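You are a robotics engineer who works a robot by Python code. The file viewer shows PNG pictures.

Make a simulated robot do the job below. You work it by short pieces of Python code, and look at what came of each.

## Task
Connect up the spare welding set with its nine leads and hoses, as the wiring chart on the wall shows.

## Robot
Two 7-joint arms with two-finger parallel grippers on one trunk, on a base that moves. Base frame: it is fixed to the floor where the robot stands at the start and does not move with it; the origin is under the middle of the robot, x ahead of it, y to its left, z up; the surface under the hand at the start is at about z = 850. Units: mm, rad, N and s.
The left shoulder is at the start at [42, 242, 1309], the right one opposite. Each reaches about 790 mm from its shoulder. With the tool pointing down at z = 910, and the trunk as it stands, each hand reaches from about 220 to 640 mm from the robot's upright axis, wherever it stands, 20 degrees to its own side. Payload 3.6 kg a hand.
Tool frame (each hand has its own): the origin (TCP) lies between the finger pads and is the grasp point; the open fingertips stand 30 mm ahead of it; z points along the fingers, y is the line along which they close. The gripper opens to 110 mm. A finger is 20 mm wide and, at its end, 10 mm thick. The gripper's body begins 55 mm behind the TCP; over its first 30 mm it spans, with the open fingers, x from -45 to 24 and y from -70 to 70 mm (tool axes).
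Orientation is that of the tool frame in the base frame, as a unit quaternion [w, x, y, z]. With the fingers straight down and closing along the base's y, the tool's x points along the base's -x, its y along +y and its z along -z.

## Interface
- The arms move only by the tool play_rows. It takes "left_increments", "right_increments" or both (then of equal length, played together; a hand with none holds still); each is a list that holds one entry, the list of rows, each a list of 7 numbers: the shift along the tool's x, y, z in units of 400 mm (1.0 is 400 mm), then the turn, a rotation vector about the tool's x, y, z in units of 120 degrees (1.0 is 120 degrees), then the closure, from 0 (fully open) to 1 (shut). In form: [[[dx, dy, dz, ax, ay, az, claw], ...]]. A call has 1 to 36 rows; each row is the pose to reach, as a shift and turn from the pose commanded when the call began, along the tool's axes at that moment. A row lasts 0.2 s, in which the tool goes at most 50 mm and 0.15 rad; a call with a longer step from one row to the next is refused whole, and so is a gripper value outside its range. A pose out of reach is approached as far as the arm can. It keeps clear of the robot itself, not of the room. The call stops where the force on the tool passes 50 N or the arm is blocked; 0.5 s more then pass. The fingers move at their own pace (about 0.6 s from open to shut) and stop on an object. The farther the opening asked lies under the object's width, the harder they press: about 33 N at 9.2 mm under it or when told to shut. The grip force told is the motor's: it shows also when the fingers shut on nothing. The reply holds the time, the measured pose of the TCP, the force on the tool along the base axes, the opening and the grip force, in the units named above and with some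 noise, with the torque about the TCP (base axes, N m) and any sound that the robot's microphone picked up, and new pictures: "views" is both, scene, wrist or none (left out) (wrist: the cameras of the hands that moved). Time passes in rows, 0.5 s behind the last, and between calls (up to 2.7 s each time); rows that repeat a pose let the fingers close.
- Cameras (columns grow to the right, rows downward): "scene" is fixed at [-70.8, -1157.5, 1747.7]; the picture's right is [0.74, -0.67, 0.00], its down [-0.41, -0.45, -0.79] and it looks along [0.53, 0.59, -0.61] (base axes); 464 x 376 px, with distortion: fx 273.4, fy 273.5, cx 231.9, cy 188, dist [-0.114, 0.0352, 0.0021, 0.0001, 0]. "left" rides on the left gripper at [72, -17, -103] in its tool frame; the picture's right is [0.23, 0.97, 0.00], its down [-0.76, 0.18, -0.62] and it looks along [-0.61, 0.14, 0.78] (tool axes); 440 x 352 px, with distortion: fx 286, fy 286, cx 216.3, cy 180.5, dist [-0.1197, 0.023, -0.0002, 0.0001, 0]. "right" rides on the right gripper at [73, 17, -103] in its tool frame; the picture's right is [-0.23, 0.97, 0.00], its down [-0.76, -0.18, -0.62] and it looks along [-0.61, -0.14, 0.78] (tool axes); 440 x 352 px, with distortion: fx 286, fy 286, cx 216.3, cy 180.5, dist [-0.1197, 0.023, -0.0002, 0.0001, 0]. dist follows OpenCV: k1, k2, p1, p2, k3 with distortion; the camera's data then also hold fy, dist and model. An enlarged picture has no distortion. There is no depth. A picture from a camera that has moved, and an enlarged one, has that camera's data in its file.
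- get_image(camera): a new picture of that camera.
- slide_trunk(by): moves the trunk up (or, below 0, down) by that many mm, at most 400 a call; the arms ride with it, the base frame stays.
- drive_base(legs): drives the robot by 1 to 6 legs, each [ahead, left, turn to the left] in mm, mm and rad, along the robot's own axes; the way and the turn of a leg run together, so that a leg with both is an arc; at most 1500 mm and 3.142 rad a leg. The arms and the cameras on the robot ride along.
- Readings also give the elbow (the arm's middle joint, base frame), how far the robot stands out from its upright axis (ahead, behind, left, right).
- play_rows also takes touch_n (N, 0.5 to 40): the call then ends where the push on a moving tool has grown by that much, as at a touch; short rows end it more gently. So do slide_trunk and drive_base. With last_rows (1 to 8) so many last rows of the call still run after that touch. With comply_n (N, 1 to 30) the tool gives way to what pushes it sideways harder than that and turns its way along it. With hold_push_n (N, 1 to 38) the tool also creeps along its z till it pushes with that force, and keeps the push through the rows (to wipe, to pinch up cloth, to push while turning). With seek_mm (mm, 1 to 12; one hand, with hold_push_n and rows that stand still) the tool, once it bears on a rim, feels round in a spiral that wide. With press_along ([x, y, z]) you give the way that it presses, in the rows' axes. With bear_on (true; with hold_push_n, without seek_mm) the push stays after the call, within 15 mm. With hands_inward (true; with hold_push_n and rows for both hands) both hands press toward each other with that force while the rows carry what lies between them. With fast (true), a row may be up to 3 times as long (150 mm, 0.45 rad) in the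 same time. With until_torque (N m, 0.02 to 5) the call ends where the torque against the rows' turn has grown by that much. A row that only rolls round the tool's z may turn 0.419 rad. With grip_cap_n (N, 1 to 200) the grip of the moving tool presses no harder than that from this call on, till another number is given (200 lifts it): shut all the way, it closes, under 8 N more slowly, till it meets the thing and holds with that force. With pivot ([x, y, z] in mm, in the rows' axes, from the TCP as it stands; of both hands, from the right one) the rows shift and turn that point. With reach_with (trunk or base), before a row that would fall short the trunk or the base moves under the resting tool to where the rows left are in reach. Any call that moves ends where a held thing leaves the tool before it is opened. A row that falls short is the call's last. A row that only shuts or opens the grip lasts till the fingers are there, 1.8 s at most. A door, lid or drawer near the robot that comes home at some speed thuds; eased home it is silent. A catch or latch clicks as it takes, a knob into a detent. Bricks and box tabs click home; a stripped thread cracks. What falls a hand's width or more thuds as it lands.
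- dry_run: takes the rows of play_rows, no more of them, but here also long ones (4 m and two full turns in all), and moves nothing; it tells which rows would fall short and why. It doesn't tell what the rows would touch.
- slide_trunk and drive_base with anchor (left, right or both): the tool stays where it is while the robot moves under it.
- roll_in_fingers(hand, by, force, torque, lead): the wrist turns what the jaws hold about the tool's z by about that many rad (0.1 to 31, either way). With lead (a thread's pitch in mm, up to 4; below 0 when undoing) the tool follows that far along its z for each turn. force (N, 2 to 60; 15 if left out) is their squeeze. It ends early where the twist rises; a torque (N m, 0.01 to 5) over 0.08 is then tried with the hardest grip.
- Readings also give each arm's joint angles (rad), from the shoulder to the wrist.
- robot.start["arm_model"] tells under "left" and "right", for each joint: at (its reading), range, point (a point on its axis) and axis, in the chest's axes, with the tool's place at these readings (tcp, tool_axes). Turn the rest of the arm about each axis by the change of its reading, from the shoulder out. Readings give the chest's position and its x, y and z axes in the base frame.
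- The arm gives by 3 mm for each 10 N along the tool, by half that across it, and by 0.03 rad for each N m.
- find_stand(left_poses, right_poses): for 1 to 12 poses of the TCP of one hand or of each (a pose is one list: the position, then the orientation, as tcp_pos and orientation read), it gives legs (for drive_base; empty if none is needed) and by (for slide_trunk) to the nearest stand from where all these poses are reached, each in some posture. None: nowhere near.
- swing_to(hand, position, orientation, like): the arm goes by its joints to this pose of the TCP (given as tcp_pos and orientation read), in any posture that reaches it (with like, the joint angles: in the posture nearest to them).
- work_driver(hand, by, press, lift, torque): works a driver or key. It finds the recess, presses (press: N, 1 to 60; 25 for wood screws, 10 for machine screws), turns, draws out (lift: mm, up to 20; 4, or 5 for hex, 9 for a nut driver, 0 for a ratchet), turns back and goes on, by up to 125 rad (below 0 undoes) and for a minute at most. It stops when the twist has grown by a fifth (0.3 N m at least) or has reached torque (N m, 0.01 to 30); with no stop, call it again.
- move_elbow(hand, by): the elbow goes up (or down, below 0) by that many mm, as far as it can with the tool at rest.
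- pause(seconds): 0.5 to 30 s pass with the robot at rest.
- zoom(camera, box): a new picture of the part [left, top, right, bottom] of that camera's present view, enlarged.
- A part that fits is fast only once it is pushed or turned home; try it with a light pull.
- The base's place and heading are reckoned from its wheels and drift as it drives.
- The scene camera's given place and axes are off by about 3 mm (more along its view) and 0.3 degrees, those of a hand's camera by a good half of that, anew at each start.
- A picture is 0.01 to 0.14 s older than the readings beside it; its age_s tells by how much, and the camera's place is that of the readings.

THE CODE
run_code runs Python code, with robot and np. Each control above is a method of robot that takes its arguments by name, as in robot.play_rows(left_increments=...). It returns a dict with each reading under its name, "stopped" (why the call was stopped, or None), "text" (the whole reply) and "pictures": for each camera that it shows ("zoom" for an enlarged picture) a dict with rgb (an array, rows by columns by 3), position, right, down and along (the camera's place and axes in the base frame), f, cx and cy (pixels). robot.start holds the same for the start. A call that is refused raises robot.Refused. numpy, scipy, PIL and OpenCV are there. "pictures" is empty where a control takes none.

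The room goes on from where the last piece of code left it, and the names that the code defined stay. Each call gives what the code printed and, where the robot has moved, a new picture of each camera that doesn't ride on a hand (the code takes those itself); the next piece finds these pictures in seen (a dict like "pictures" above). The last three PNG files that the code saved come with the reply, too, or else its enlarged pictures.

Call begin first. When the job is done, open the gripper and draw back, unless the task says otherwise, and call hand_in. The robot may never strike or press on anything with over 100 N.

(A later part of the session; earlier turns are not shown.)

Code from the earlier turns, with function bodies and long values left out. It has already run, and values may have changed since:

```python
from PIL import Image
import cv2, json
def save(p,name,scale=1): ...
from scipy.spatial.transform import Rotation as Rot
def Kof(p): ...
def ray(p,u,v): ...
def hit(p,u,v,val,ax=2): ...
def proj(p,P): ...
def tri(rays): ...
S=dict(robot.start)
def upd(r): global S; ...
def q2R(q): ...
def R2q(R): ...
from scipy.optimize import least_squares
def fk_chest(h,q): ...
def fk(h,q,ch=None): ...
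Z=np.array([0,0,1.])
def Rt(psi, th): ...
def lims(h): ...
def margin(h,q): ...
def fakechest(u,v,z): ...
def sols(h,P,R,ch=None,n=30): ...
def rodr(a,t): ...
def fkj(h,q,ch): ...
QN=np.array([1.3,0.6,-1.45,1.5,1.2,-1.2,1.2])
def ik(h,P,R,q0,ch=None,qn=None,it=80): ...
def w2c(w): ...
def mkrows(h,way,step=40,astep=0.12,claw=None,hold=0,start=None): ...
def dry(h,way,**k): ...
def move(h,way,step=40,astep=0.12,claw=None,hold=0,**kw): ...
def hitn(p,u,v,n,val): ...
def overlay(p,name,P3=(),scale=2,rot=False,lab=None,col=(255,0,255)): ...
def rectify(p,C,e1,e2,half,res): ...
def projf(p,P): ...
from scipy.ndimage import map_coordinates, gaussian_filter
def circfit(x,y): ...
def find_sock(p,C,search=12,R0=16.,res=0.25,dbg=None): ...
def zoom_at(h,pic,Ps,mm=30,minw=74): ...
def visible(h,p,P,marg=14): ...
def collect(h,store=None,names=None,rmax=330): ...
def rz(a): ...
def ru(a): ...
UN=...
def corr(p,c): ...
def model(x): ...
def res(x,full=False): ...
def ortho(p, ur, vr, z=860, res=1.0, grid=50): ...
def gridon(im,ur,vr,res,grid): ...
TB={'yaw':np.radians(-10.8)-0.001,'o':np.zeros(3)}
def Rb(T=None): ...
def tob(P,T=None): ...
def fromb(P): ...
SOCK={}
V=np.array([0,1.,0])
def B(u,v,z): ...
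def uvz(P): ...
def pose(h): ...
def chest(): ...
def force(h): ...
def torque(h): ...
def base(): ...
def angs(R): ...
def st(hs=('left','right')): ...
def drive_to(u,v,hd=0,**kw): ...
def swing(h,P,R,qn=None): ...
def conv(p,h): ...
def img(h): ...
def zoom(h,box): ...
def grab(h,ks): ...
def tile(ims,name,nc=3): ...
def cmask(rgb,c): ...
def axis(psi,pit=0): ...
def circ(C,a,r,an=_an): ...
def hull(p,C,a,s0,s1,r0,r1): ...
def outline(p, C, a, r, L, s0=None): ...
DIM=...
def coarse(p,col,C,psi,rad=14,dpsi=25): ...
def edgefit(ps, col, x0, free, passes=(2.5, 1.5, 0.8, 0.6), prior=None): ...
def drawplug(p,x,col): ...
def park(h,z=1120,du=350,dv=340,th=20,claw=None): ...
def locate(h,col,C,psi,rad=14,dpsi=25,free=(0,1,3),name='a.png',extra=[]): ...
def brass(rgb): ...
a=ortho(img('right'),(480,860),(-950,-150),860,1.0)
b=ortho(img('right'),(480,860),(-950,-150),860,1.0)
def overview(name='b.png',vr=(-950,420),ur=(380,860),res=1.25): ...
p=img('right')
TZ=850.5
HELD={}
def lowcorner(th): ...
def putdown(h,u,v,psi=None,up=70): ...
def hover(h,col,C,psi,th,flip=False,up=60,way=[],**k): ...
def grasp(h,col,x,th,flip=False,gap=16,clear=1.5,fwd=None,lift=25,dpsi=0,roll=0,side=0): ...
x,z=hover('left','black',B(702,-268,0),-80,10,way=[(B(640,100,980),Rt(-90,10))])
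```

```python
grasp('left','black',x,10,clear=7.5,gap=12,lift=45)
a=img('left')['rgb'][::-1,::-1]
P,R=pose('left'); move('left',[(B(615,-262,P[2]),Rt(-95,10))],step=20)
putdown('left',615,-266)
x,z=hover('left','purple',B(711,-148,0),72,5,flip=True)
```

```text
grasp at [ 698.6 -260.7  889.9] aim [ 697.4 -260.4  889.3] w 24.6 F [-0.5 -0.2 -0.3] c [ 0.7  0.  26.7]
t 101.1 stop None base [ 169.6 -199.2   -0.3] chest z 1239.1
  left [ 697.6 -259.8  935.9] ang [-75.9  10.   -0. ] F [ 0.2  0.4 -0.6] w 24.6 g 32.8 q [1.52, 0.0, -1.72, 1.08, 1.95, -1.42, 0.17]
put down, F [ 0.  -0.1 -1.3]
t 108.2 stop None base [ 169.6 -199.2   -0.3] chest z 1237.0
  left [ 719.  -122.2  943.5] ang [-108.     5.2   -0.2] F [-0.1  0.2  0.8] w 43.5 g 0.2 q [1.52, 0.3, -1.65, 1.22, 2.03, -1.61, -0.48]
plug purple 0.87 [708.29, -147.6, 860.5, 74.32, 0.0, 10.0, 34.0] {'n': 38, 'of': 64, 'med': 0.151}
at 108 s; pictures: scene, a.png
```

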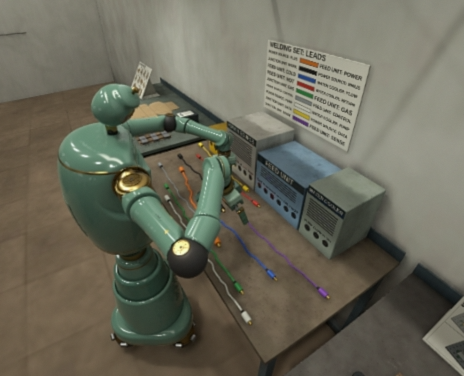

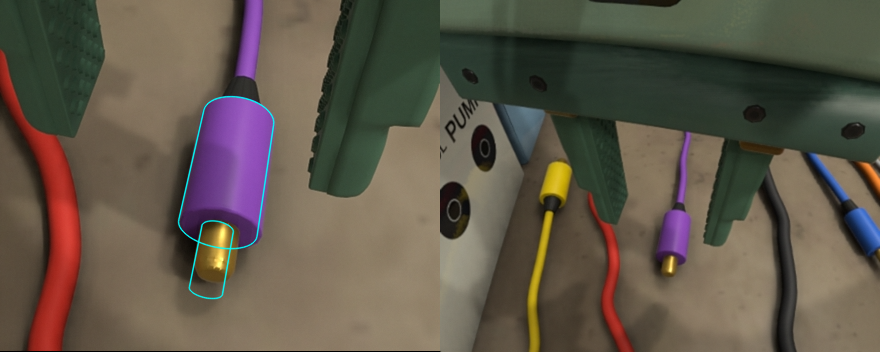

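```python
x2,info=edgefit([z],'purple',x,[0,1,3,5,6]); print(x2.round(2).tolist(),info)
grasp('left','purple',x2,5,flip=True,gap=14,clear=2,lift=25)
way=[(B(690,0,907),Rt(-92,5)),(B(686,335,907),Rt(-90,0))]
print(dry('left',way,step=25))
move('left',way,step=20); st('left')
move('right',[(B(540,-330,1100),Rt(0,0))],claw=0,hold=1)
p=img('right'); Image.fromarray(ortho(p,(480,860),(-600,-50),860,0.6)).save('a.png')
```

```text
[708.05, -147.43, 860.5, 75.34, 0.0, 10.44, 33.51] {'n': 57, 'of': 64, 'med': 0.08}
grasp at [ 709. -145.  883.] aim [ 708.6 -145.5  883.3] w 19.8 F [-0.9 -0.3  0.7] c [-0.5  0.  22.6]
t 113.0 stop None base [ 169.6 -199.2   -0.3] chest z 1240.8
  left [ 708.5 -144.8  908.1] ang [-104.6    5.     0.2] F [-1.  -0.1  0.6] w 19.8 g 32.8 q [1.46, 0.24, -1.69, 1.18, 1.94, -1.52, -0.43]
every row is in reach
t 118.5 stop None base [ 169.6 -199.2   -0.3] chest z 1239.1
  left [687.3 335.2 907.7] ang [-90.   -0.4   0. ] F [0.9 0.2 0. ] w 19.8 g 33.6 q [1.4, 1.01, -1.6, 0.95, 2.04, -1.51, -1.18]
at 120 s; pictures: scene, a.png
```

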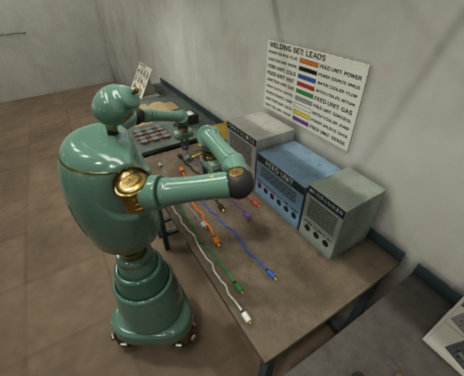

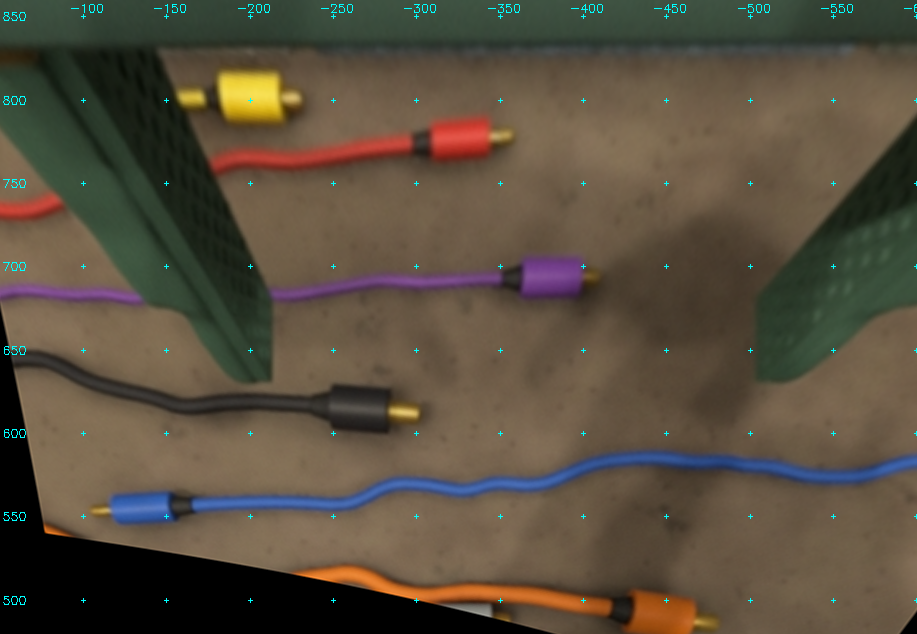

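```python
putdown('left',686,335,up=90)
park('left',claw=0); park('right'); st()
zs=zoom('scene',[60,230,330,376]); save(zs,'b.png',2)
Image.fromarray(ortho(zs,(-250,650),(-1000,300),50,1.3,100)).save('a.png')
```

```text
put down, F [-0.6  0.1 -0.6]
t 129.5 stop None base [ 169.6 -199.2   -0.3] chest z 1238.0
  left [ 518.9  140.1 1118.5] ang [-0.2 19.9  0.3] F [-0.5  0.2  0.5] w 110.1 g 0.1 q [1.76, 1.55, -1.38, 2.48, 2.09, -1.85, 1.52]
  right [ 516.6 -540.5 1120. ] ang [ 0.1 20.   0.3] F [-1.1  0.7  0.1] w 110.0 g 0.1 q [1.75, 1.54, -1.37, 2.47, 2.09, -1.85, 1.51]
at 129 s; pictures: scene, b.png, a.png
```

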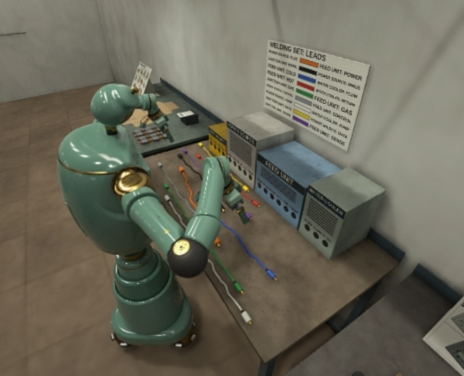

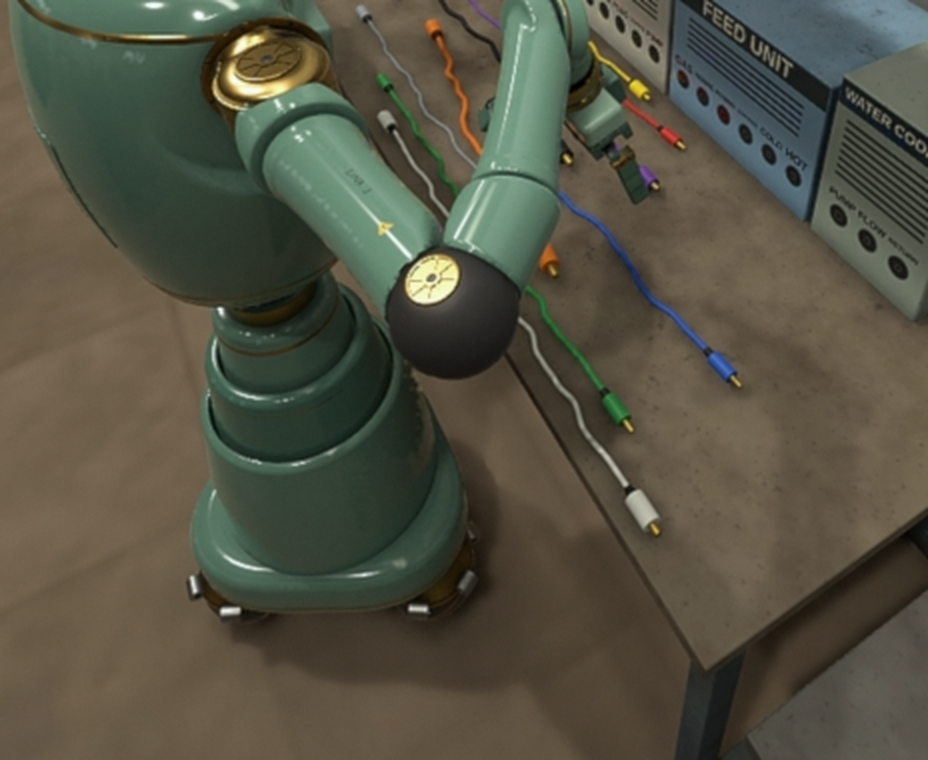

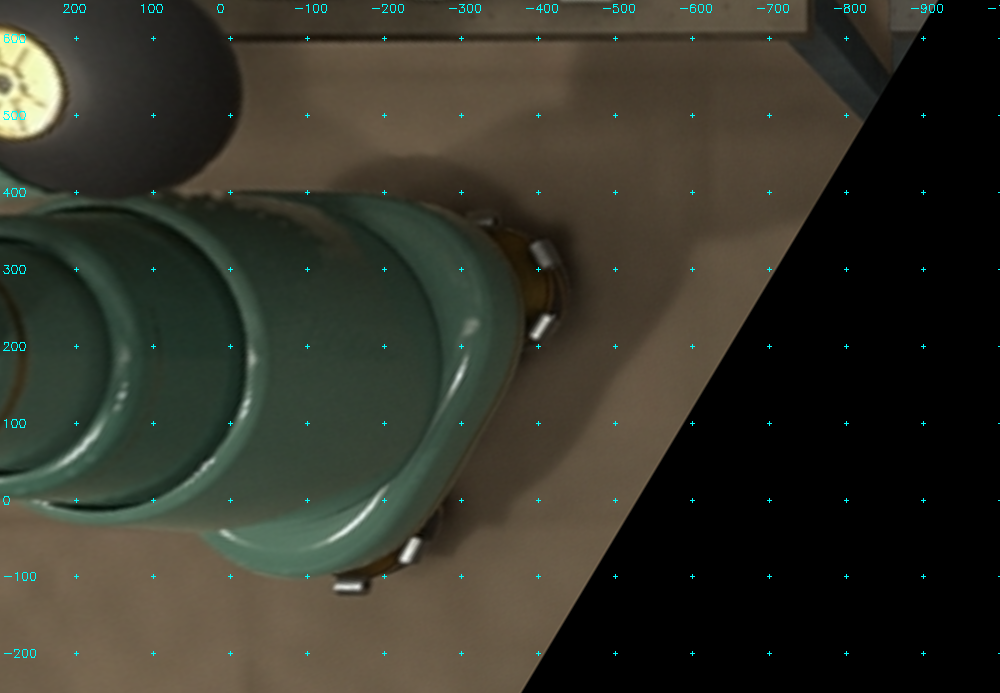

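```python
def fakechest(u,v,hd,z=1238):
    C=rz(hd)@Rot.from_rotvec([0,0.105,0]).as_matrix(); return B(u,v,z)+axis(hd)*39,C
def reach(h,poses,b,pr=True):
    ch=fakechest(*b); q=QN; out=[]
    for P,R in poses:
        q,e=ik(h,P,R,q,ch,it=50); out.append((e,margin(h,q).min(),q[3]))
        if pr: print('  ',np.round(q,2).tolist(),'e %.1f m %.2f'%out[-1][:2],'elbow',fkj(h,q,ch)[2][3])
    return out
def inspose(n,th=30,back=0): return (SOCK[n]+B(-31-back,0,22),Rt(0,th))
def pickpose(u,v,psi,th=30): return (B(u,v,883)-axis(psi)*14,Rt(psi,th))
for b in [(180,-640,-15),(180,-620,-25),(185,-680,-10)]:
    print(b); reach('left',[pickpose(772,-326,-85,0),pickpose(735,-326,-85),inspose('W_RETURN',back=80),inspose('W_RETURN')],b)
```

```text
(180, -640, -15)
   [1.22, 1.09, -1.44, 1.31, 1.87, -1.5, -0.55] e 0.0 m 0.99 elbow [ 517.  -207.8 1165.1]
   [1.05, 1.28, -1.38, 1.33, 2.4, -1.17, -1.14] e 0.0 m 0.46 elbow [ 469.3 -166.3 1172.2]
   [1.32, 0.29, -1.53, 1.57, 1.28, -1.82, 2.15] e 0.0 m 0.69 elbow [ 593.7 -436.  1130.5]
   [1.35, 0.22, -1.48, 1.22, 1.23, -1.59, 1.82] e 0.0 m 0.63 elbow [ 594.7 -458.3 1139. ]
(180, -620, -25)
   [1.19, 1.36, -1.51, 1.5, 1.88, -1.35, -0.51] e 0.0 m 0.99 elbow [ 537.6 -190.1 1193.5]
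   [1.08, 1.54, -1.6, 1.49, 2.52, -0.95, -1.28] e 0.0 m 0.35 elbow [ 496.  -157.5 1213.5]
   [1.32, 0.48, -1.54, 1.71, 1.32, -1.89, 2.31] e 0.0 m 0.69 elbow [ 632.  -434.5 1136. ]
   [1.34, 0.44, -1.49, 1.41, 1.26, -1.67, 1.98] e 0.0 m 0.85 elbow [ 633.4 -445.2 1141.8]
(185, -680, -10)
   [1.23, 0.99, -1.41, 1.18, 1.88, -1.53, -0.67] e 0.0 m 0.99 elbow [ 503.  -241.5 1157.3]
   [1.05, 1.16, -1.29, 1.16, 2.4, -1.33, -1.18] e 0.0 m 0.46 elbow [ 456.9 -203.3 1154.5]
   [1.31, 0.3, -1.53, 1.62, 1.26, -1.79, 2.09] e 0.0 m 0.70 elbow [ 578.6 -438.1 1128.5]
   [1.34, 0.22, -1.49, 1.26, 1.22, -1.57, 1.76] e 0.0 m 0.62 elbow [ 581.7 -464.1 1137.4]
at 129 s; pictures: none, as the robot has not moved
```

```python
FREE=set(SOCK)
def sight(h,names=None,search=12,rmax=520,nmin=70):
    p=img(h); out=[]
    ns=[n for n in SOCK if (n in names if names else n in FREE) and visible(h,p,SOCK[n],16) and np.linalg.norm(SOCK[n]-p['position'])<rmax]
    for i in range(0,len(ns),3):
        grp=ns[i:i+3]; z=zoom_at(h,p,[SOCK[n] for n in grp],mm=18+search)
        for n in grp:
            d=find_sock(z,SOCK[n],search=search)
            if d and d['n']>=nmin and d['rms']<0.15 and 14.8<d['R']<17.2: out.append(dict(n=n,cam=z,uv=d['uv'],R=d['R'],P=d['P'],k=d['n']))
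    return out
def reloc(hs,apply=True,search=18,**k):
    ob=[]
    for h in ([hs] if isinstance(hs,str) else hs): ob+=sight(h,search=search,**k)
    if len(ob)<2: print('too few',[(o['n'],o['P']-SOCK[o['n']]) for o in ob]); return None
    c=np.mean([SOCK[o['n']] for o in ob],0)
    def f(x):
        e=[]
        for o in ob:
            P=rz(np.degrees(x[3]/1000))@(SOCK[o['n']]-c)+c+x[:3]; e.append((projf(o['cam'],P)[0]-o['uv'])*np.linalg.norm(P-o['cam']['position'])/o['cam']['f']/0.3)
        return np.r_[np.ravel(e),x[0]/15,x[1]/15,x[2]/1.0,x[3]/8]
    s=least_squares(f,np.zeros(4),loss='soft_l1',f_scale=2); x=s.x
    print('reloc',[o['n'] for o in ob],x.round(2).tolist(),'rms %.2f'%(0.3*s.fun[:-4].std()))
    if apply:
        Rz=rz(np.degrees(x[3]/1000)); t=c+[x[0],x[1],0]-Rz@c
        TB['o']=TB['o']+Rb()@t; TB['yaw']+=x[3]/1000
    return x
drive_to(180,-640,-12); st()
move('left',[(B(660,-420,1020),Rt(0,30))],hold=2)
reloc('left'); reloc('left'); st()
overlay(img('left'),'a.png',[SOCK[n] for n in UN['F']+UN['W']],rot=True)
```

```text
t 133.2 stop None base [ 173.4 -632.1  -12.3] chest z 1238.6
  left [ 588.  -371.9 1118.6] ang [-12.2  20.1   0.2] F [-0.3  0.5 -0.3] w 110.1 g 0.1 q [1.76, 1.55, -1.38, 2.48, 2.09, -1.85, 1.52]
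  right [  445.5 -1036.   1119.8] ang [-12.   20.   -0.1] F [ 0.5  0.4 -0.4] w 110.0 g 0.0 q [1.75, 1.53, -1.37, 2.47, 2.09, -1.85, 1.51]
reloc ['P_PUMP', 'F_SENSE', 'F_POWER', 'F_CONTROL', 'F_COLD', 'W_PUMP'] [-0.62, 4.87, -0.22, -4.42] rms 0.31
reloc ['P_PUMP', 'F_SENSE', 'F_POWER', 'F_CONTROL', 'F_COLD', 'W_PUMP'] [-0.05, -0.02, -0.21, -0.04] rms 0.31
t 134.6 stop None base [ 175.  -639.6  -12.1] chest z 1237.8
  left [ 660.2 -425.4 1020.8] ang [ 0.2 29.8  0.1] F [0.9 0.3 0.2] w 110.1 g 0.1 q [1.48, 1.26, -1.55, 2.35, 1.39, -1.64, 1.86]
  right [  449.2 -1042.7  1119.9] ang [-11.7  20.    0. ] F [-0.5  0.4  0. ] w 110.0 g 0.0 q [1.75, 1.53, -1.37, 2.47, 2.09, -1.85, 1.51]
at 135 s; pictures: scene, a.png
```

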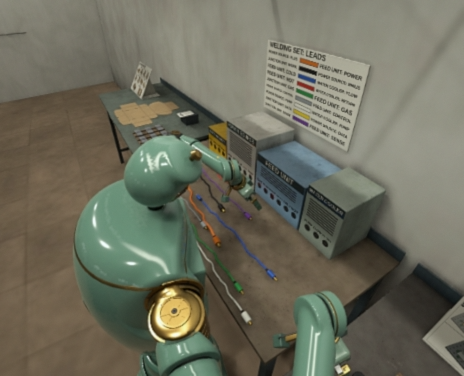

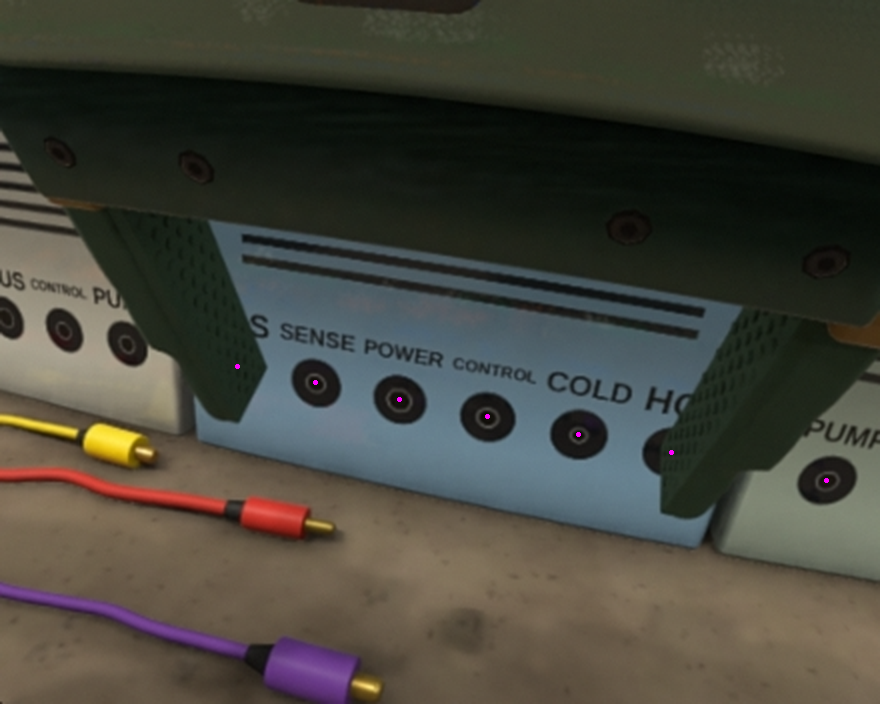

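```python
def hover(h,col,C,psi,th,flip=False,up=60,way=[],off=(0,0,0),**k):
    ps=psi+(180 if flip else 0); back=25+max(0,(th-20))*1.5
    P=B(C[0],C[1],TZ+lowcorner(th)+2+up)-axis(ps)*back+off
    move(h,way+[(P,Rt(ps,th))],claw=w2c(2*DIM[col][0]+26),hold=2); st(h)
    return locate(h,col,B(C[0],C[1],TZ+DIM[col][0]),psi,**k)
DIM['purple']=(10.5,34,5,12); DIM['yellow']=(10.5,34,5,12); DIM['black']=(13,34,6,18); DIM['orange']=(13,34,6,18)
x,z=hover('left','red',B(776,-326,0),-85,0,way=[(B(700,-310,980),Rt(-85,0))],off=(-22,0,0),up=75)
```

```text
t 138.3 stop None base [ 175.  -639.6  -12.1] chest z 1241.0
  left [ 753.1 -300.7  954.4] ang [-85.    0.2   0.2] F [-0.3  0.1  0.1] w 44.1 g 0.1 q [1.41, 1.12, -1.5, 1.43, 1.98, -1.67, -0.46]
plug red 0.87 [776.92, -325.67, 859.5, -85.1, 0.0, 9.0, 34.0] {'n': 44, 'of': 64, 'med': 0.07}
at 138 s; pictures: scene, a.png
```

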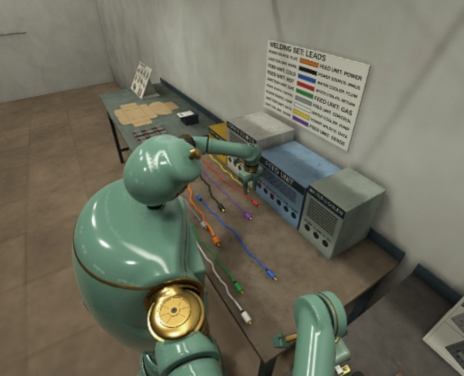

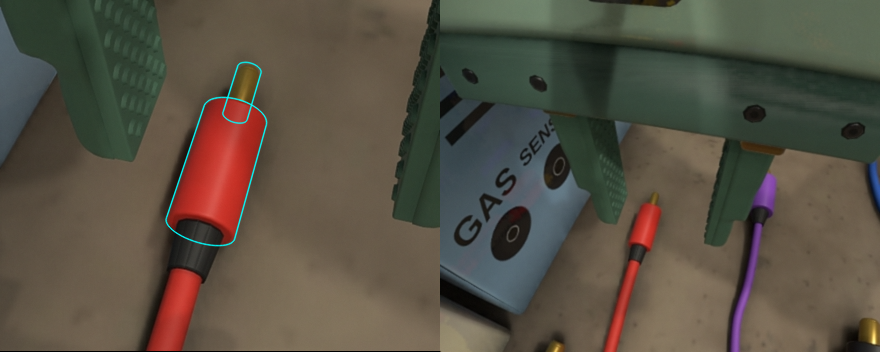

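```python
grasp('left','red',x,0,gap=14,clear=1.0,roll=8,side=-3,dpsi=-5,lift=20)
P,R=pose('left'); move('left',[(B(745,-400,905),Rt(-92,0))],step=20)
putdown('left',738,-480,psi=-88)
x,z=hover('left','red',B(738,-480,0),-88,30)
```

```text
grasp at [ 771.6 -325.   885.7] aim [ 770.9 -325.7  884.5] w 16.3 F [ 0.3 -0.3  1.5] c [-0.5  0.  26.7]
t 143.3 stop None base [ 175.  -639.6  -12.1] chest z 1236.2
  left [ 772.2 -324.   904.3] ang [-89.9   0.2   7.7] F [-0.7  0.4  0.3] w 16.3 g 33.1 q [1.35, 1.07, -1.55, 1.44, 1.76, -1.38, -0.56]
put down, F [-0.   0.1  0. ]
t 150.8 stop None base [ 175.  -639.6  -12.1] chest z 1238.4
  left [ 737.4 -440.8  944.7] ang [-87.8  29.6   0.2] F [-0.6 -0.1 -0.3] w 43.3 g 0.1 q [1.23, 1.08, -1.36, 1.55, 2.15, -1.26, -0.66]
plug red 0.69 [738.85, -478.52, 859.5, -88.04, 0.0, 9.0, 34.0] {'n': 46, 'of': 64, 'med': 0.107}
at 151 s; pictures: scene, a.png
```

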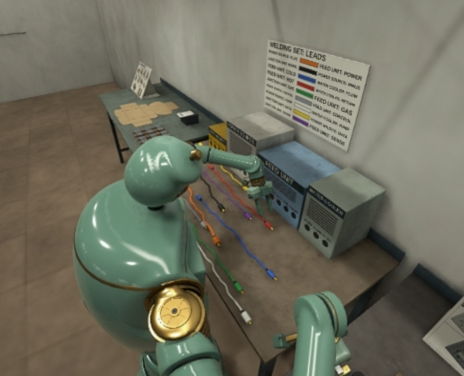

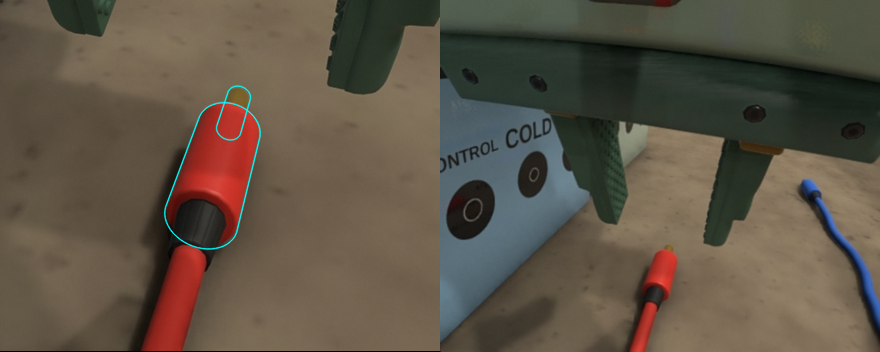

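```python
grasp('left','red',x,30,gap=16,clear=1.2,lift=0)
def held(h):
    P,R=pose(h); H=HELD[h]; return P+R@H['c'],R@H['a']
def heldx(h):
    C,a=held(h); r,L=DIM[HELD[h]['col']][:2]; return np.r_[C,np.degrees(np.arctan2(a[1],a[0])),np.degrees(np.arcsin(a[2])),r,L]
def heldview(h,cam=None,mm=36):
    cam=cam or h; p=img(cam); x=heldx(h); z=zoom_at(cam,p,[x[:3]+axis(x[3],x[4])*8],mm=mm); return z,drawplug(z,x,HELD[h]['col'])
z0,i0=heldview('left')
P,R=pose('left'); move('left',[(P+[0,0,40],None)],step=12,hold=1); z1,i1=heldview('left')
def plugpose(h,tip,psi=0,pit=0,th=None):
    # tool pose that puts the held plug's pin tip at tip, with its axis at (psi,pit)
    H=HELD[h]; r,L,rp,lp=DIM[H['col']]; a=H['a']; t=np.degrees(np.arctan2(a[2],-a[0])); yw=np.degrees(np.arcsin(a[1]))
    R=Rt(psi-yw,t+pit); return np.asarray(tip)-R@(H['c']+a*(L/2+lp)),R
T,R=plugpose('left',SOCK['W_RETURN']+[-45,0,0])
way=[(B(720,-640,940),Rt(-60,30)),(B(715,-715,940),Rt(-15,30)),(T,R)]
print(T,dry('left',way,step=20)); move('left',way,step=20,astep=0.1,hold=2); st('left')
z2,i2=heldview('left'); p=img('left')
tile([i[::-1,::-1] for i in(i0,i1,i2,p['rgb'])],'a.png',2)
```

```text
grasp at [ 739.5 -463.4  882.3] aim [ 738.3 -463.6  882.7] w 16.3 F [-0.3  0.3  0.2] c [-1.5  0.  27.3]
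t 154.8 stop None base [ 175.  -639.6  -12.1] chest z 1237.2
  left [ 739.5 -463.4  882.3] ang [-88.3  30.4  -0. ] F [-0.3  0.3  0.2] w 16.3 g 33.3 q [1.15, 0.97, -1.4, 1.43, 2.1, -1.13, -0.77]
[ 741.3 -722.   938.8] every row is in reach
t 160.7 stop None base [ 175.  -639.6  -12.1] chest z 1239.8
  left [ 739.8 -723.2  935.1] ang [-0.4 30.6  0.5] F [-0.1 -0.6 -0.7] w 16.3 g 33.0 q [1.35, 0.2, -1.56, 1.42, 1.25, -1.72, 2.03]
at 161 s; pictures: scene, a.png
```

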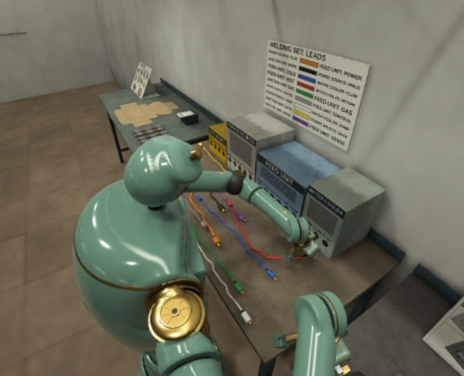

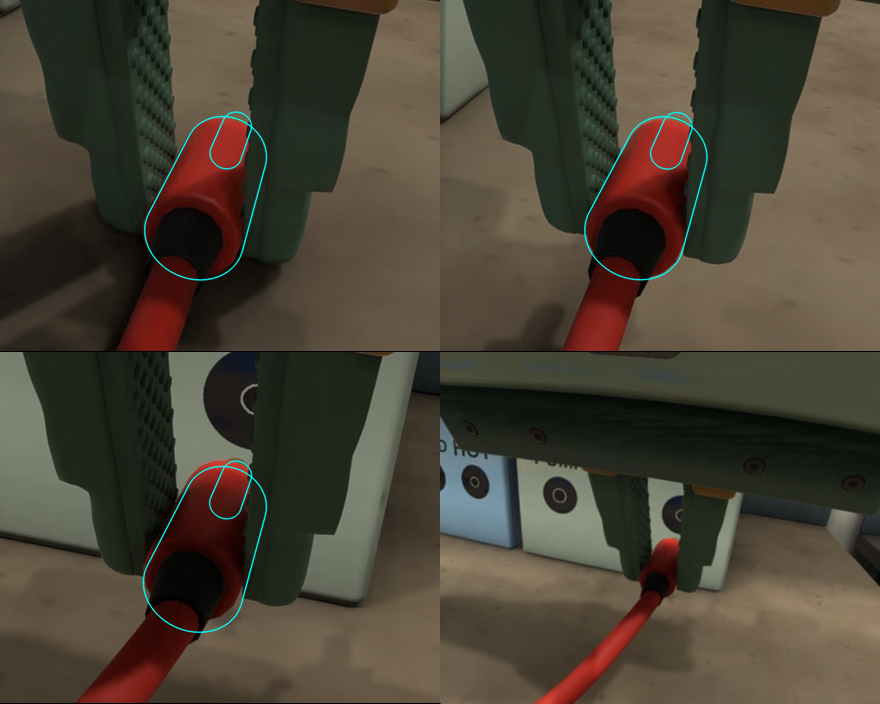

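```python
reach('right',[(B(720,-900,990),Rt(60,30))],base())
way=[(B(600,-950,1050),Rt(30,25)),(B(700,-880,985),Rt(60,28))]
print(dry('right',way)); move('right',way,claw=0,hold=2)
T,R=plugpose('left',SOCK['W_RETURN']+[-20,0,0]); move('left',[(T,R)],step=10,hold=2); st(); print(T)
zr,ir=heldview('left','right',mm=45); zl,il=heldview('left')
tile([i[::-1,::-1] for i in(ir,img('right')['rgb'],il,img('left')['rgb'])],'a.png',2)
```

```text
[1.35, 0.6, -1.3, 1.34, 1.97, -1.36, -0.23] e 0.0 m 0.89 elbow [  405.  -1092.7  1156.4]
every row is in reach
t 168.6 stop None base [ 175.  -639.6  -12.1] chest z 1239.8
  left [ 767.2 -720.7  940.4] ang [ 0.  30.6 -0.1] F [-0.8  0.6 -0.5] w 16.3 g 32.7 q [1.36, 0.19, -1.53, 1.32, 1.24, -1.65, 1.93]
  right [ 699.5 -880.   984.4] ang [60.  28.1 -0. ] F [-0.4 -0.2 -0.4] w 110.0 g 0.1 q [1.34, 0.63, -1.32, 1.47, 1.91, -1.36, -0.11]
[ 766.3 -722.   938.8]
at 169 s; pictures: scene, a.png
```

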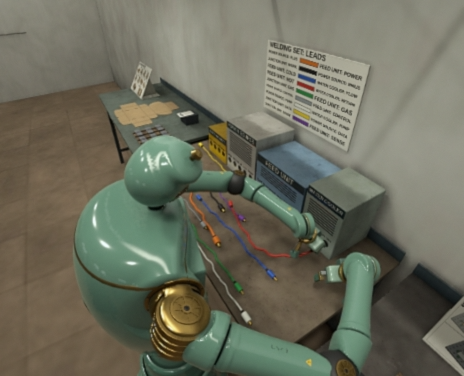

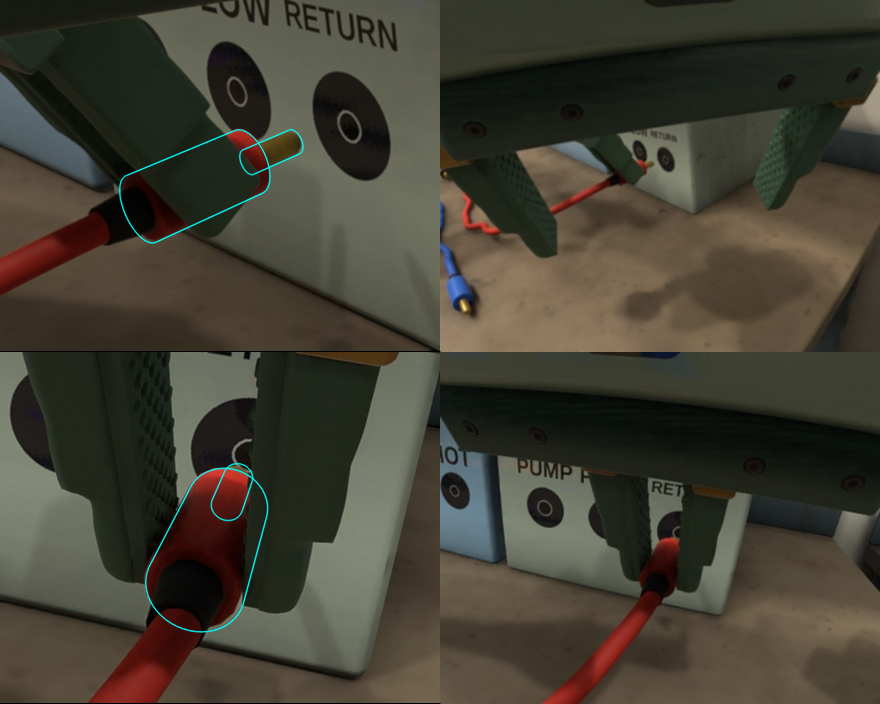

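```python
def sock_part(p,C,search=4,R0=16.05,res=0.2,dbg=None):
    half=R0+search+4
    im=rectify(p,C,-V,-Z,(half,half),res); n=im.shape[0]//2
    g=gaussian_filter(im.astype(float).mean(2),1.2); gy,gx=np.gradient(np.log(g+15)); 
    an=np.linspace(0,2*np.pi,180,endpoint=False); c,s=np.cos(an),np.sin(an)
    def score(cx,cy):
        X=(cx[...,None]+R0*c)/res+n; Y=(cy[...,None]+R0*s)/res+n
        a=map_coordinates(gx,[Y,X],order=1); b=map_coordinates(gy,[Y,X],order=1)
        rad=a*c+b*s; tan=np.abs(-a*s+b*c); return np.clip(rad-2*tan,0,None)
    xs=np.arange(-search,search+.01,0.2); CX,CY=np.meshgrid(xs,xs); sc=score(CX,CY).sum(-1); j,i=np.unravel_index(sc.argmax(),sc.shape); cx,cy=xs[i],xs[j]
    xs=np.arange(-.3,.31,0.05); CX,CY=np.meshgrid(cx+xs,cy+xs); s2=score(CX,CY); j,i=np.unravel_index(s2.sum(-1).argmax(),CX.shape); cx,cy=CX[j,i],CY[j,i]
    k=s2[j,i]; arc=int((k>0.35*np.percentile(k,97)).sum()*2)
    if dbg is not None:
        im=np.clip(im*1.5,0,255).astype(np.uint8); cv2.circle(im,(int(round((cx/res+n)*16)),int(round((cy/res+n)*16))),int(R0/res*16),(255,0,255),1,cv2.LINE_AA,4); cv2.drawMarker(im,(int(round(cx/res+n)),int(round(cy/res+n))),(255,0,255),0,8); dbg.append(im)
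    return C-V*cx-Z*cy,arc
def tip(h):
    C,a=held(h); r,L,rp,lp=DIM[HELD[h]['col']]; return C+a*(L/2+lp)
def settle(h,T,R,tol=0.35,n=3):
    for i in range(n):
        P,Rr=pose(h)
        if np.linalg.norm(P-T)<tol and np.linalg.norm(Rot.from_matrix(Rr@R.T).as_rotvec())<0.008: break
        move(h,[(T,R)],step=5,hold=2)
    return pose(h)[0]-T
dbg=[]
for cam in['left','right']:
    p=img(cam); z=zoom_at(cam,p,[SOCK['W_RETURN']],mm=26); print(cam,sock_part(z,SOCK['W_RETURN'],dbg=dbg))
    print([(o['n'],o['P']-SOCK[o['n']],o['R']) for o in sight(cam,names=UN['W'])])
print('tip',tip('left'))
for i in range(3):
    print(move('left',[(T,R)],step=5,hold=2) and pose('left')[0]-T)
tile(dbg,'a.png')
```

```text
left (array([ 834.4, -720.9,  915.8]), 118)
[]
right (array([ 834.4, -721.8,  916. ]), 360)
[]
tip [ 815.4 -720.5  917.8]
[ 0.5  0.2 -1.1]
[-1.6 -1.   0.7]
[-0.  -0.2  0.9]
at 176 s; pictures: scene, a.png
```

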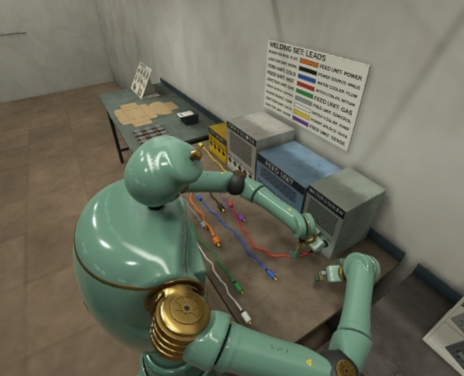

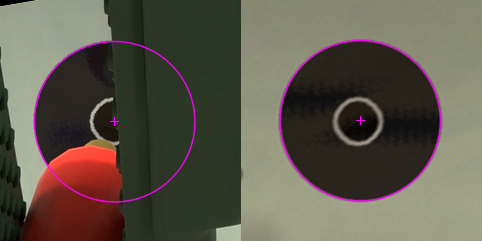

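```python
def rel(h,d,step=5,hold=2,**kw):
    P,R=pose(h); return move(h,[(P+np.asarray(d,float),None)],step=step,hold=hold,**kw)
def truetcp():
    p=img('left'); z=zoom_at('left',p,[SOCK['W_PUMP']],mm=26); Q,arc=sock_part(z,SOCK['W_PUMP']); P=pose('left')[0]
    return P,P-(Q-SOCK['W_PUMP']),arc
print(truetcp())
for d in [(0,0,0),(0,0,0),(0,1,0),(0,-1,0),(0,0,1),(0,0,-1),(-10,0,0),(10,0,0),(0,0,0)]:
    rel('left',d); a,b,arc=truetcp(); print(d,a.round(2).tolist(),b.round(2).tolist(),arc,np.array(angs(pose('left')[1])),pose('right')[0],S['chest position'])
```

```text
(array([ 766.2, -722.2,  939.7]), array([ 766.2, -723.1,  940.2]), 360)
(0, 0, 0) [766.24, -722.16, 939.6] [766.24, -723.06, 940.05] 360 [-0.5 30.7 -0. ] [ 699.6 -880.   984.4] [89.7, -667.7, 1239.8]
(0, 0, 0) [766.24, -722.16, 939.6] [766.24, -723.06, 940.05] 360 [-0.5 30.7 -0. ] [ 699.6 -880.   984.4] [89.7, -667.7, 1239.8]
(0, 1, 0) [767.11, -719.85, 940.0] [767.11, -720.05, 940.6] 360 [-0.5 30.7 -0. ] [ 699.5 -880.1  984.4] [89.6, -667.8, 1239.8]
(0, -1, 0) [766.59, -722.91, 938.6] [766.59, -723.76, 938.85] 360 [-0.5 30.7 -0. ] [ 699.6 -880.   984.4] [89.7, -667.7, 1239.8]
(0, 0, 1) [766.65, -722.69, 938.5] [766.65, -723.49, 938.8] 360 [-0.5 30.7 -0. ] [ 699.6 -880.   984.4] [89.7, -667.7, 1239.8]
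(0, 0, -1) [766.65, -722.69, 938.5] [766.65, -723.49, 938.8] 360 [-0.5 30.7 -0. ] [ 699.6 -880.   984.4] [89.7, -667.7, 1239.8]
(-10, 0, 0) [756.44, -721.03, 938.8] [756.44, -720.28, 938.9] 360 [-0.5 30.7 -0. ] [ 699.6 -880.   984.3] [89.7, -667.7, 1239.8]
(10, 0, 0) [766.39, -723.97, 940.3] [766.39, -724.02, 940.05] 360 [-0.5 30.7 -0. ] [ 699.5 -880.1  984.4] [89.6, -667.7, 1239.8]
(0, 0, 0) [766.55, -723.73, 940.2] [766.55, -723.73, 939.85] 360 [-0.5 30.7 -0. ] [ 699.6 -880.   984.4] [89.7, -667.7, 1239.8]
at 189 s; pictures: scene, 314_zoom.png, 317_zoom.png, 320_zoom.png
```

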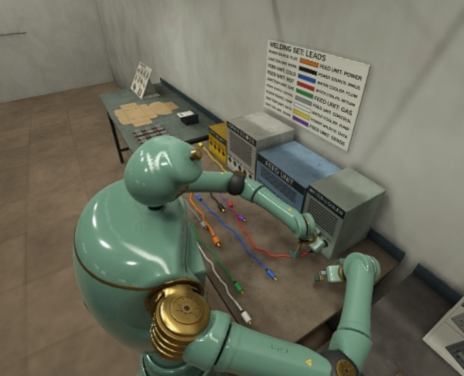

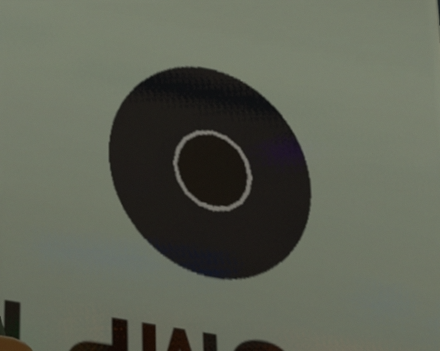

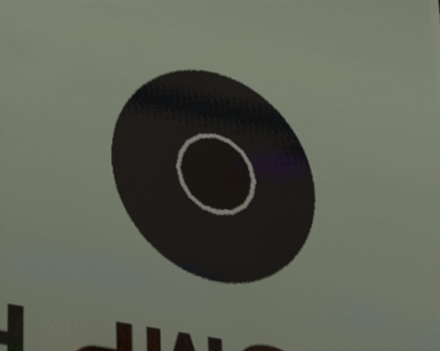

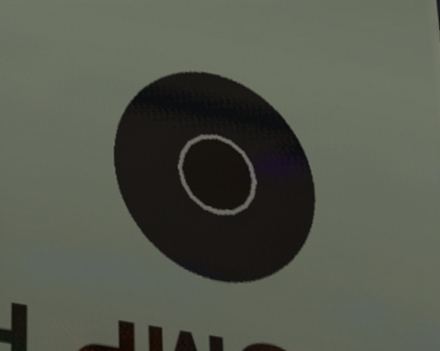

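```python
def aim(h,n,dbg=None,search=4):
    p=img(h); z=zoom_at(h,p,[SOCK[n]],mm=26); Q,arc=sock_part(z,SOCK[n],dbg=dbg,search=search); return Q,arc
def snd(r):
    return [l for l in r['text'].split('\n') if not any(l.startswith(k) for k in('t:','left','right','trunk','robot x','stands','chest'))]
Q,arc=aim('left','W_RETURN'); e=Q-tip('left'); print(Q,arc,e)
rel('left',[e[0]-5,e[1],e[2]],step=3); print(tip('left'),force('left'))
for i in range(14):
    r=rel('left',[2,0,0],step=1,hold=2); f=force('left'); print((tip('left')-Q).round(1),f,torque('left').round(2).tolist(),snd(r))
    if f[0]<-8: break
zr,ir=heldview('left','right',mm=45); zl,il=heldview('left')
tile([i[::-1,::-1] for i in(ir,il)],'a.png',2)
```

```text
[ 834.4 -721.5  916.2] 130 [19.6  2.5 -1.4]
[ 829.5 -719.4  915.1] [ 0.3  0.3 -0.9]
[-1.7  1.7 -1.4] [ 1.  -0.4 -0.3] [-0.04, -0.02, -0.03] []
[ 0.4  1.2 -1.8] [-0.2  0.1 -0.8] [-0.01, -0.0, -0.07] []
[0.7 1.9 0.7] [-1.9 -0.8 -1. ] [-0.06, 0.03, -0.13] []
[ 0.5  1.  -1.4] [-1.8 -2.1  0.3] [-0.06, 0.04, -0.17] []
[ 3.4  0.5 -0.2] [-2.7 -3.6 -1. ] [-0.08, 0.1, -0.17] []
[ 4.4  0.8 -1.5] [-6.1 -2.9  0.5] [-0.04, 0.12, -0.17] []
[ 7.6  0.7 -0.1] [-4.9 -4.1 -0.4] [-0.07, 0.08, -0.18] []
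[ 8.6  0.4 -1.9] [-5.1 -2.4  0.6] [-0.06, 0.03, -0.18] []
[ 9.8  0.5 -1. ] [-8.4 -2.2  1.5] [-0.02, 0.11, -0.1] []
at 202 s; pictures: scene, a.png
```

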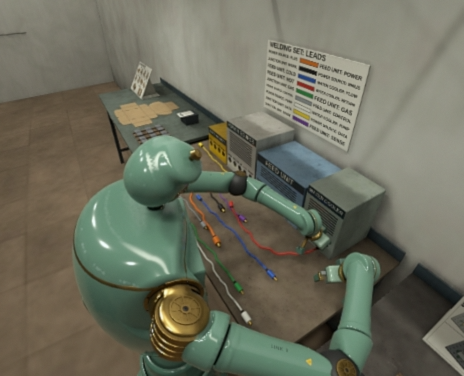

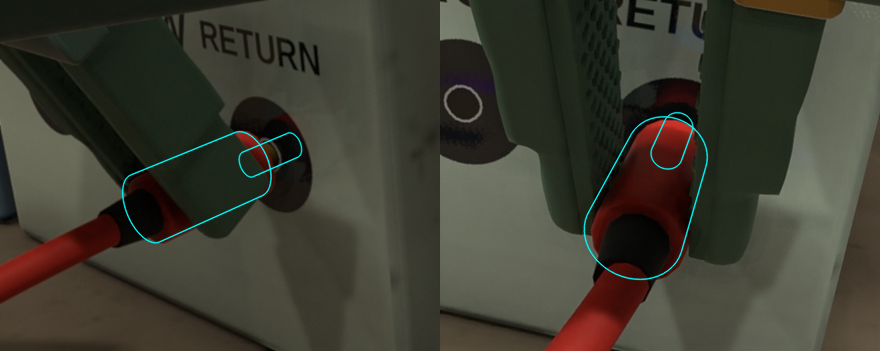

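```python
rel('left',[0.5,-0.8,0],step=1)
for i in range(10):
    r=rel('left',[1.5,0,0],step=1,hold=2); f=force('left'); print((tip('left')-Q).round(1),f,torque('left').round(2).tolist(),snd(r))
    if f[0]<-22: break
zr,ir=heldview('left','right',mm=45); zl,il=heldview('left')
tile([i[::-1,::-1] for i in(zr['rgb'],il)],'a.png',2)
```

```text
[11.4  0.5 -1.8] [-11.2   1.4   0. ] [0.04, 0.26, -0.02] []
[11.7  0.4 -1.9] [-12.8   0.8   0. ] [0.01, 0.28, -0.01] []
[11.9  1.3 -2.5] [-15.1   0.8   0.8] [0.03, 0.32, 0.05] []
  >> heard: snap
[14.3  0.9 -3. ] [-12.7   0.8   1.1] [0.02, 0.27, 0.0] ['heard: snap']
[16.5  0.5 -2. ] [-14.    0.5   1.9] [0.03, 0.3, 0.01] []
[16.5  0.4 -2.1] [-16.4   0.4   1.8] [0.03, 0.34, 0.07] []
[16.6  0.5 -2.1] [-20.9   2.1   0.7] [0.06, 0.48, 0.14] []
[16.7  0.4 -2.2] [-24.5   4.2   1.1] [0.08, 0.6, 0.13] []
at 210 s; pictures: scene, a.png
```

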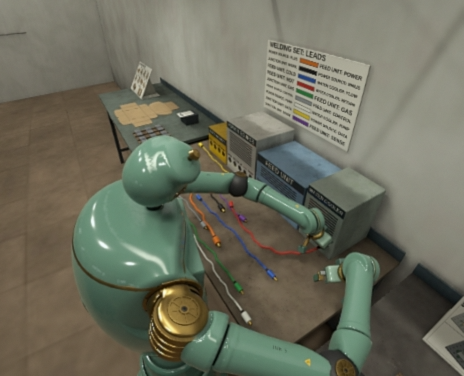

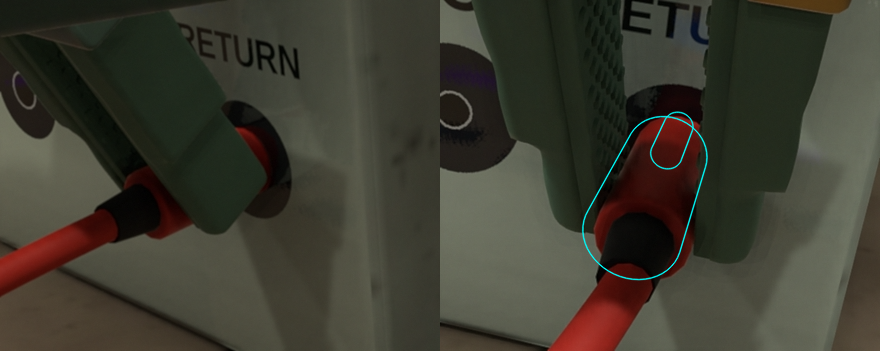

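```python
for i in range(12):
    f=force('left'); d=-2.5 if f[0]<-8 else -1
    r=rel('left',[d,0,0],step=1.5,hold=2); f=force('left'); print((tip('left')-Q).round(1),f,snd(r))
    if f[0]>4: break
rel('left',[1.2,0,0],step=1.5); print(force('left'))
move('left',[(None,None)],claw=w2c(30),hold=2); print(force('left'))
P,R=pose('left'); move('left',[(P-R[:,2]*25+[-3,0,0],None),(P-R[:,2]*70+[-20,0,0],None)],step=10,hold=1); HELD.pop('left'); FREE.discard('W_RETURN'); st('left')
p=img('right'); a=zoom_at('right',p,[SOCK['W_RETURN']-[20,0,0]],mm=45); q=img('left')
tile([a['rgb'][::-1,::-1],p['rgb'][::-1,::-1],q['rgb'][::-1,::-1]],'a.png',3)
```

```text
[16.8  0.6 -2. ] [-16.4   1.4   0.3] []
[16.8  0.4 -1.7] [-11.8   0.7   0.6] []
[16.8  0.3 -1.7] [-5.5 -1.2  0.9] []
[16.8  0.5 -1.7] [-3.  -2.9  1.5] []
[16.8  0.5 -1.5] [-1.  -1.9  1.6] []
[16.8  0.6 -1.5] [ 2.4 -2.6  1.5] []
[16.8  0.6 -1.4] [ 4.2 -3.3  1. ] []
[ 0.4 -1.5  0.7]
[-0.8  0.6  0.5]
t 219.2 stop None base [ 175.  -639.6  -12.1] chest z 1238.9
  left [ 745.3 -718.9  998.3] ang [-0.3 31.  -0. ] F [-0.1  0.7  0.1] w 29.7 g 0.0 q [1.44, 0.23, -1.5, 1.5, 1.38, -1.83, 2.05]
at 219 s; pictures: scene, a.png
```

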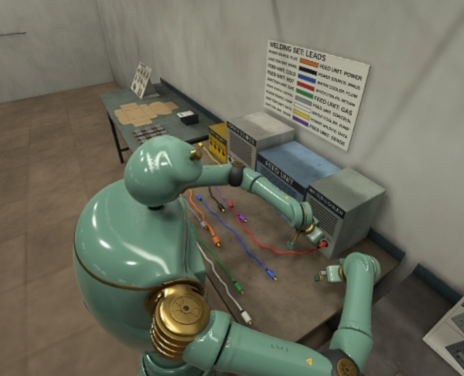

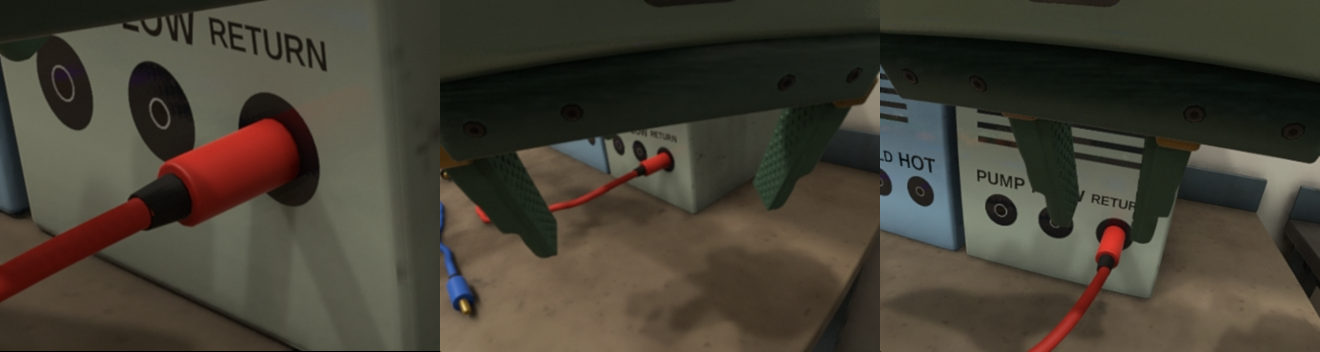

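```python
def look(h,u,v,z=1120,th=0,psi=0,name='a.png',way=[],w=380):
    move(h,way+[(B(u,v,z),Rt(psi,th))],claw=0,hold=2); p=img(h)
    Image.fromarray(ortho(p,(380,850),(v-w,v+w),858,0.75)).save(name); return p
park('right')
p=look('left',540,-400,1130)
```

```text
at 225 s; pictures: scene, a.png
```

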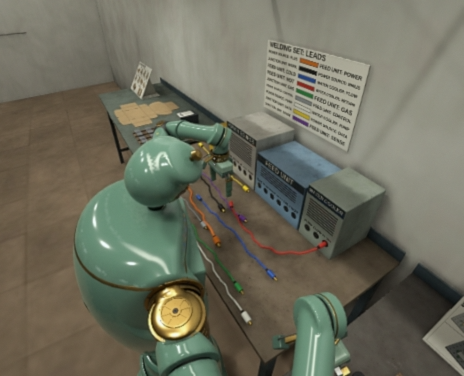

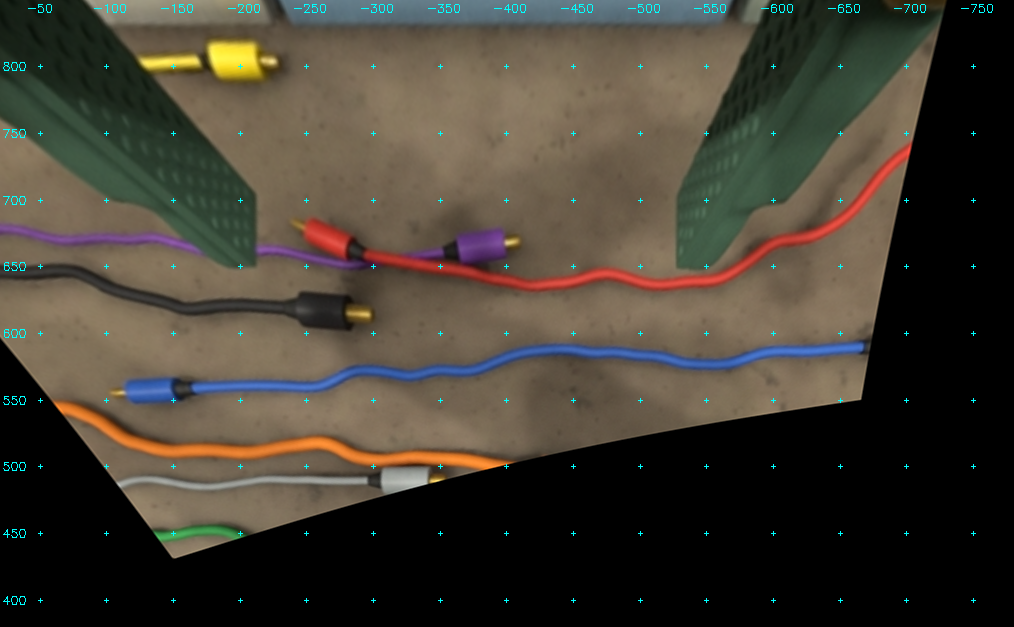

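```python
reach('left',[(B(672,-250,950),Rt(-115,0)),(B(740,-330,890),Rt(-115,0))],base())
x,z=hover('left','red',B(672,-266,0),65,0,flip=True,way=[(B(620,-300,1020),Rt(-70,0))],up=50,free=(0,1,3))
Image.fromarray(ortho(img('left'),(600,760),(-420,-180),853,0.3,20)).save('b.png')
```

```text
[1.29, 1.42, -1.44, 1.73, 1.94, -1.59, -1.0] e 0.0 m 0.78 elbow [ 416.9 -133.2 1211.1]
   [1.24, 1.06, -1.44, 1.44, 1.84, -1.54, -0.95] e 0.0 m 1.02 elbow [ 496.7 -197.8 1164.3]
t 228.9 stop None base [ 175.  -639.6  -12.1] chest z 1237.4
  left [ 681.6 -243.1  933.7] ang [-115.    -0.1   -0.1] F [ 0.3  0.3 -0.1] w 44.0 g 0.1 q [1.29, 1.39, -1.48, 1.66, 1.92, -1.54, -1.06]
plug red 0.87 [667.49, -270.92, 859.5, 64.35, 0.0, 9.0, 34.0] {'n': 54, 'of': 64, 'med': 0.074}
at 229 s; pictures: scene, a.png, b.png
```

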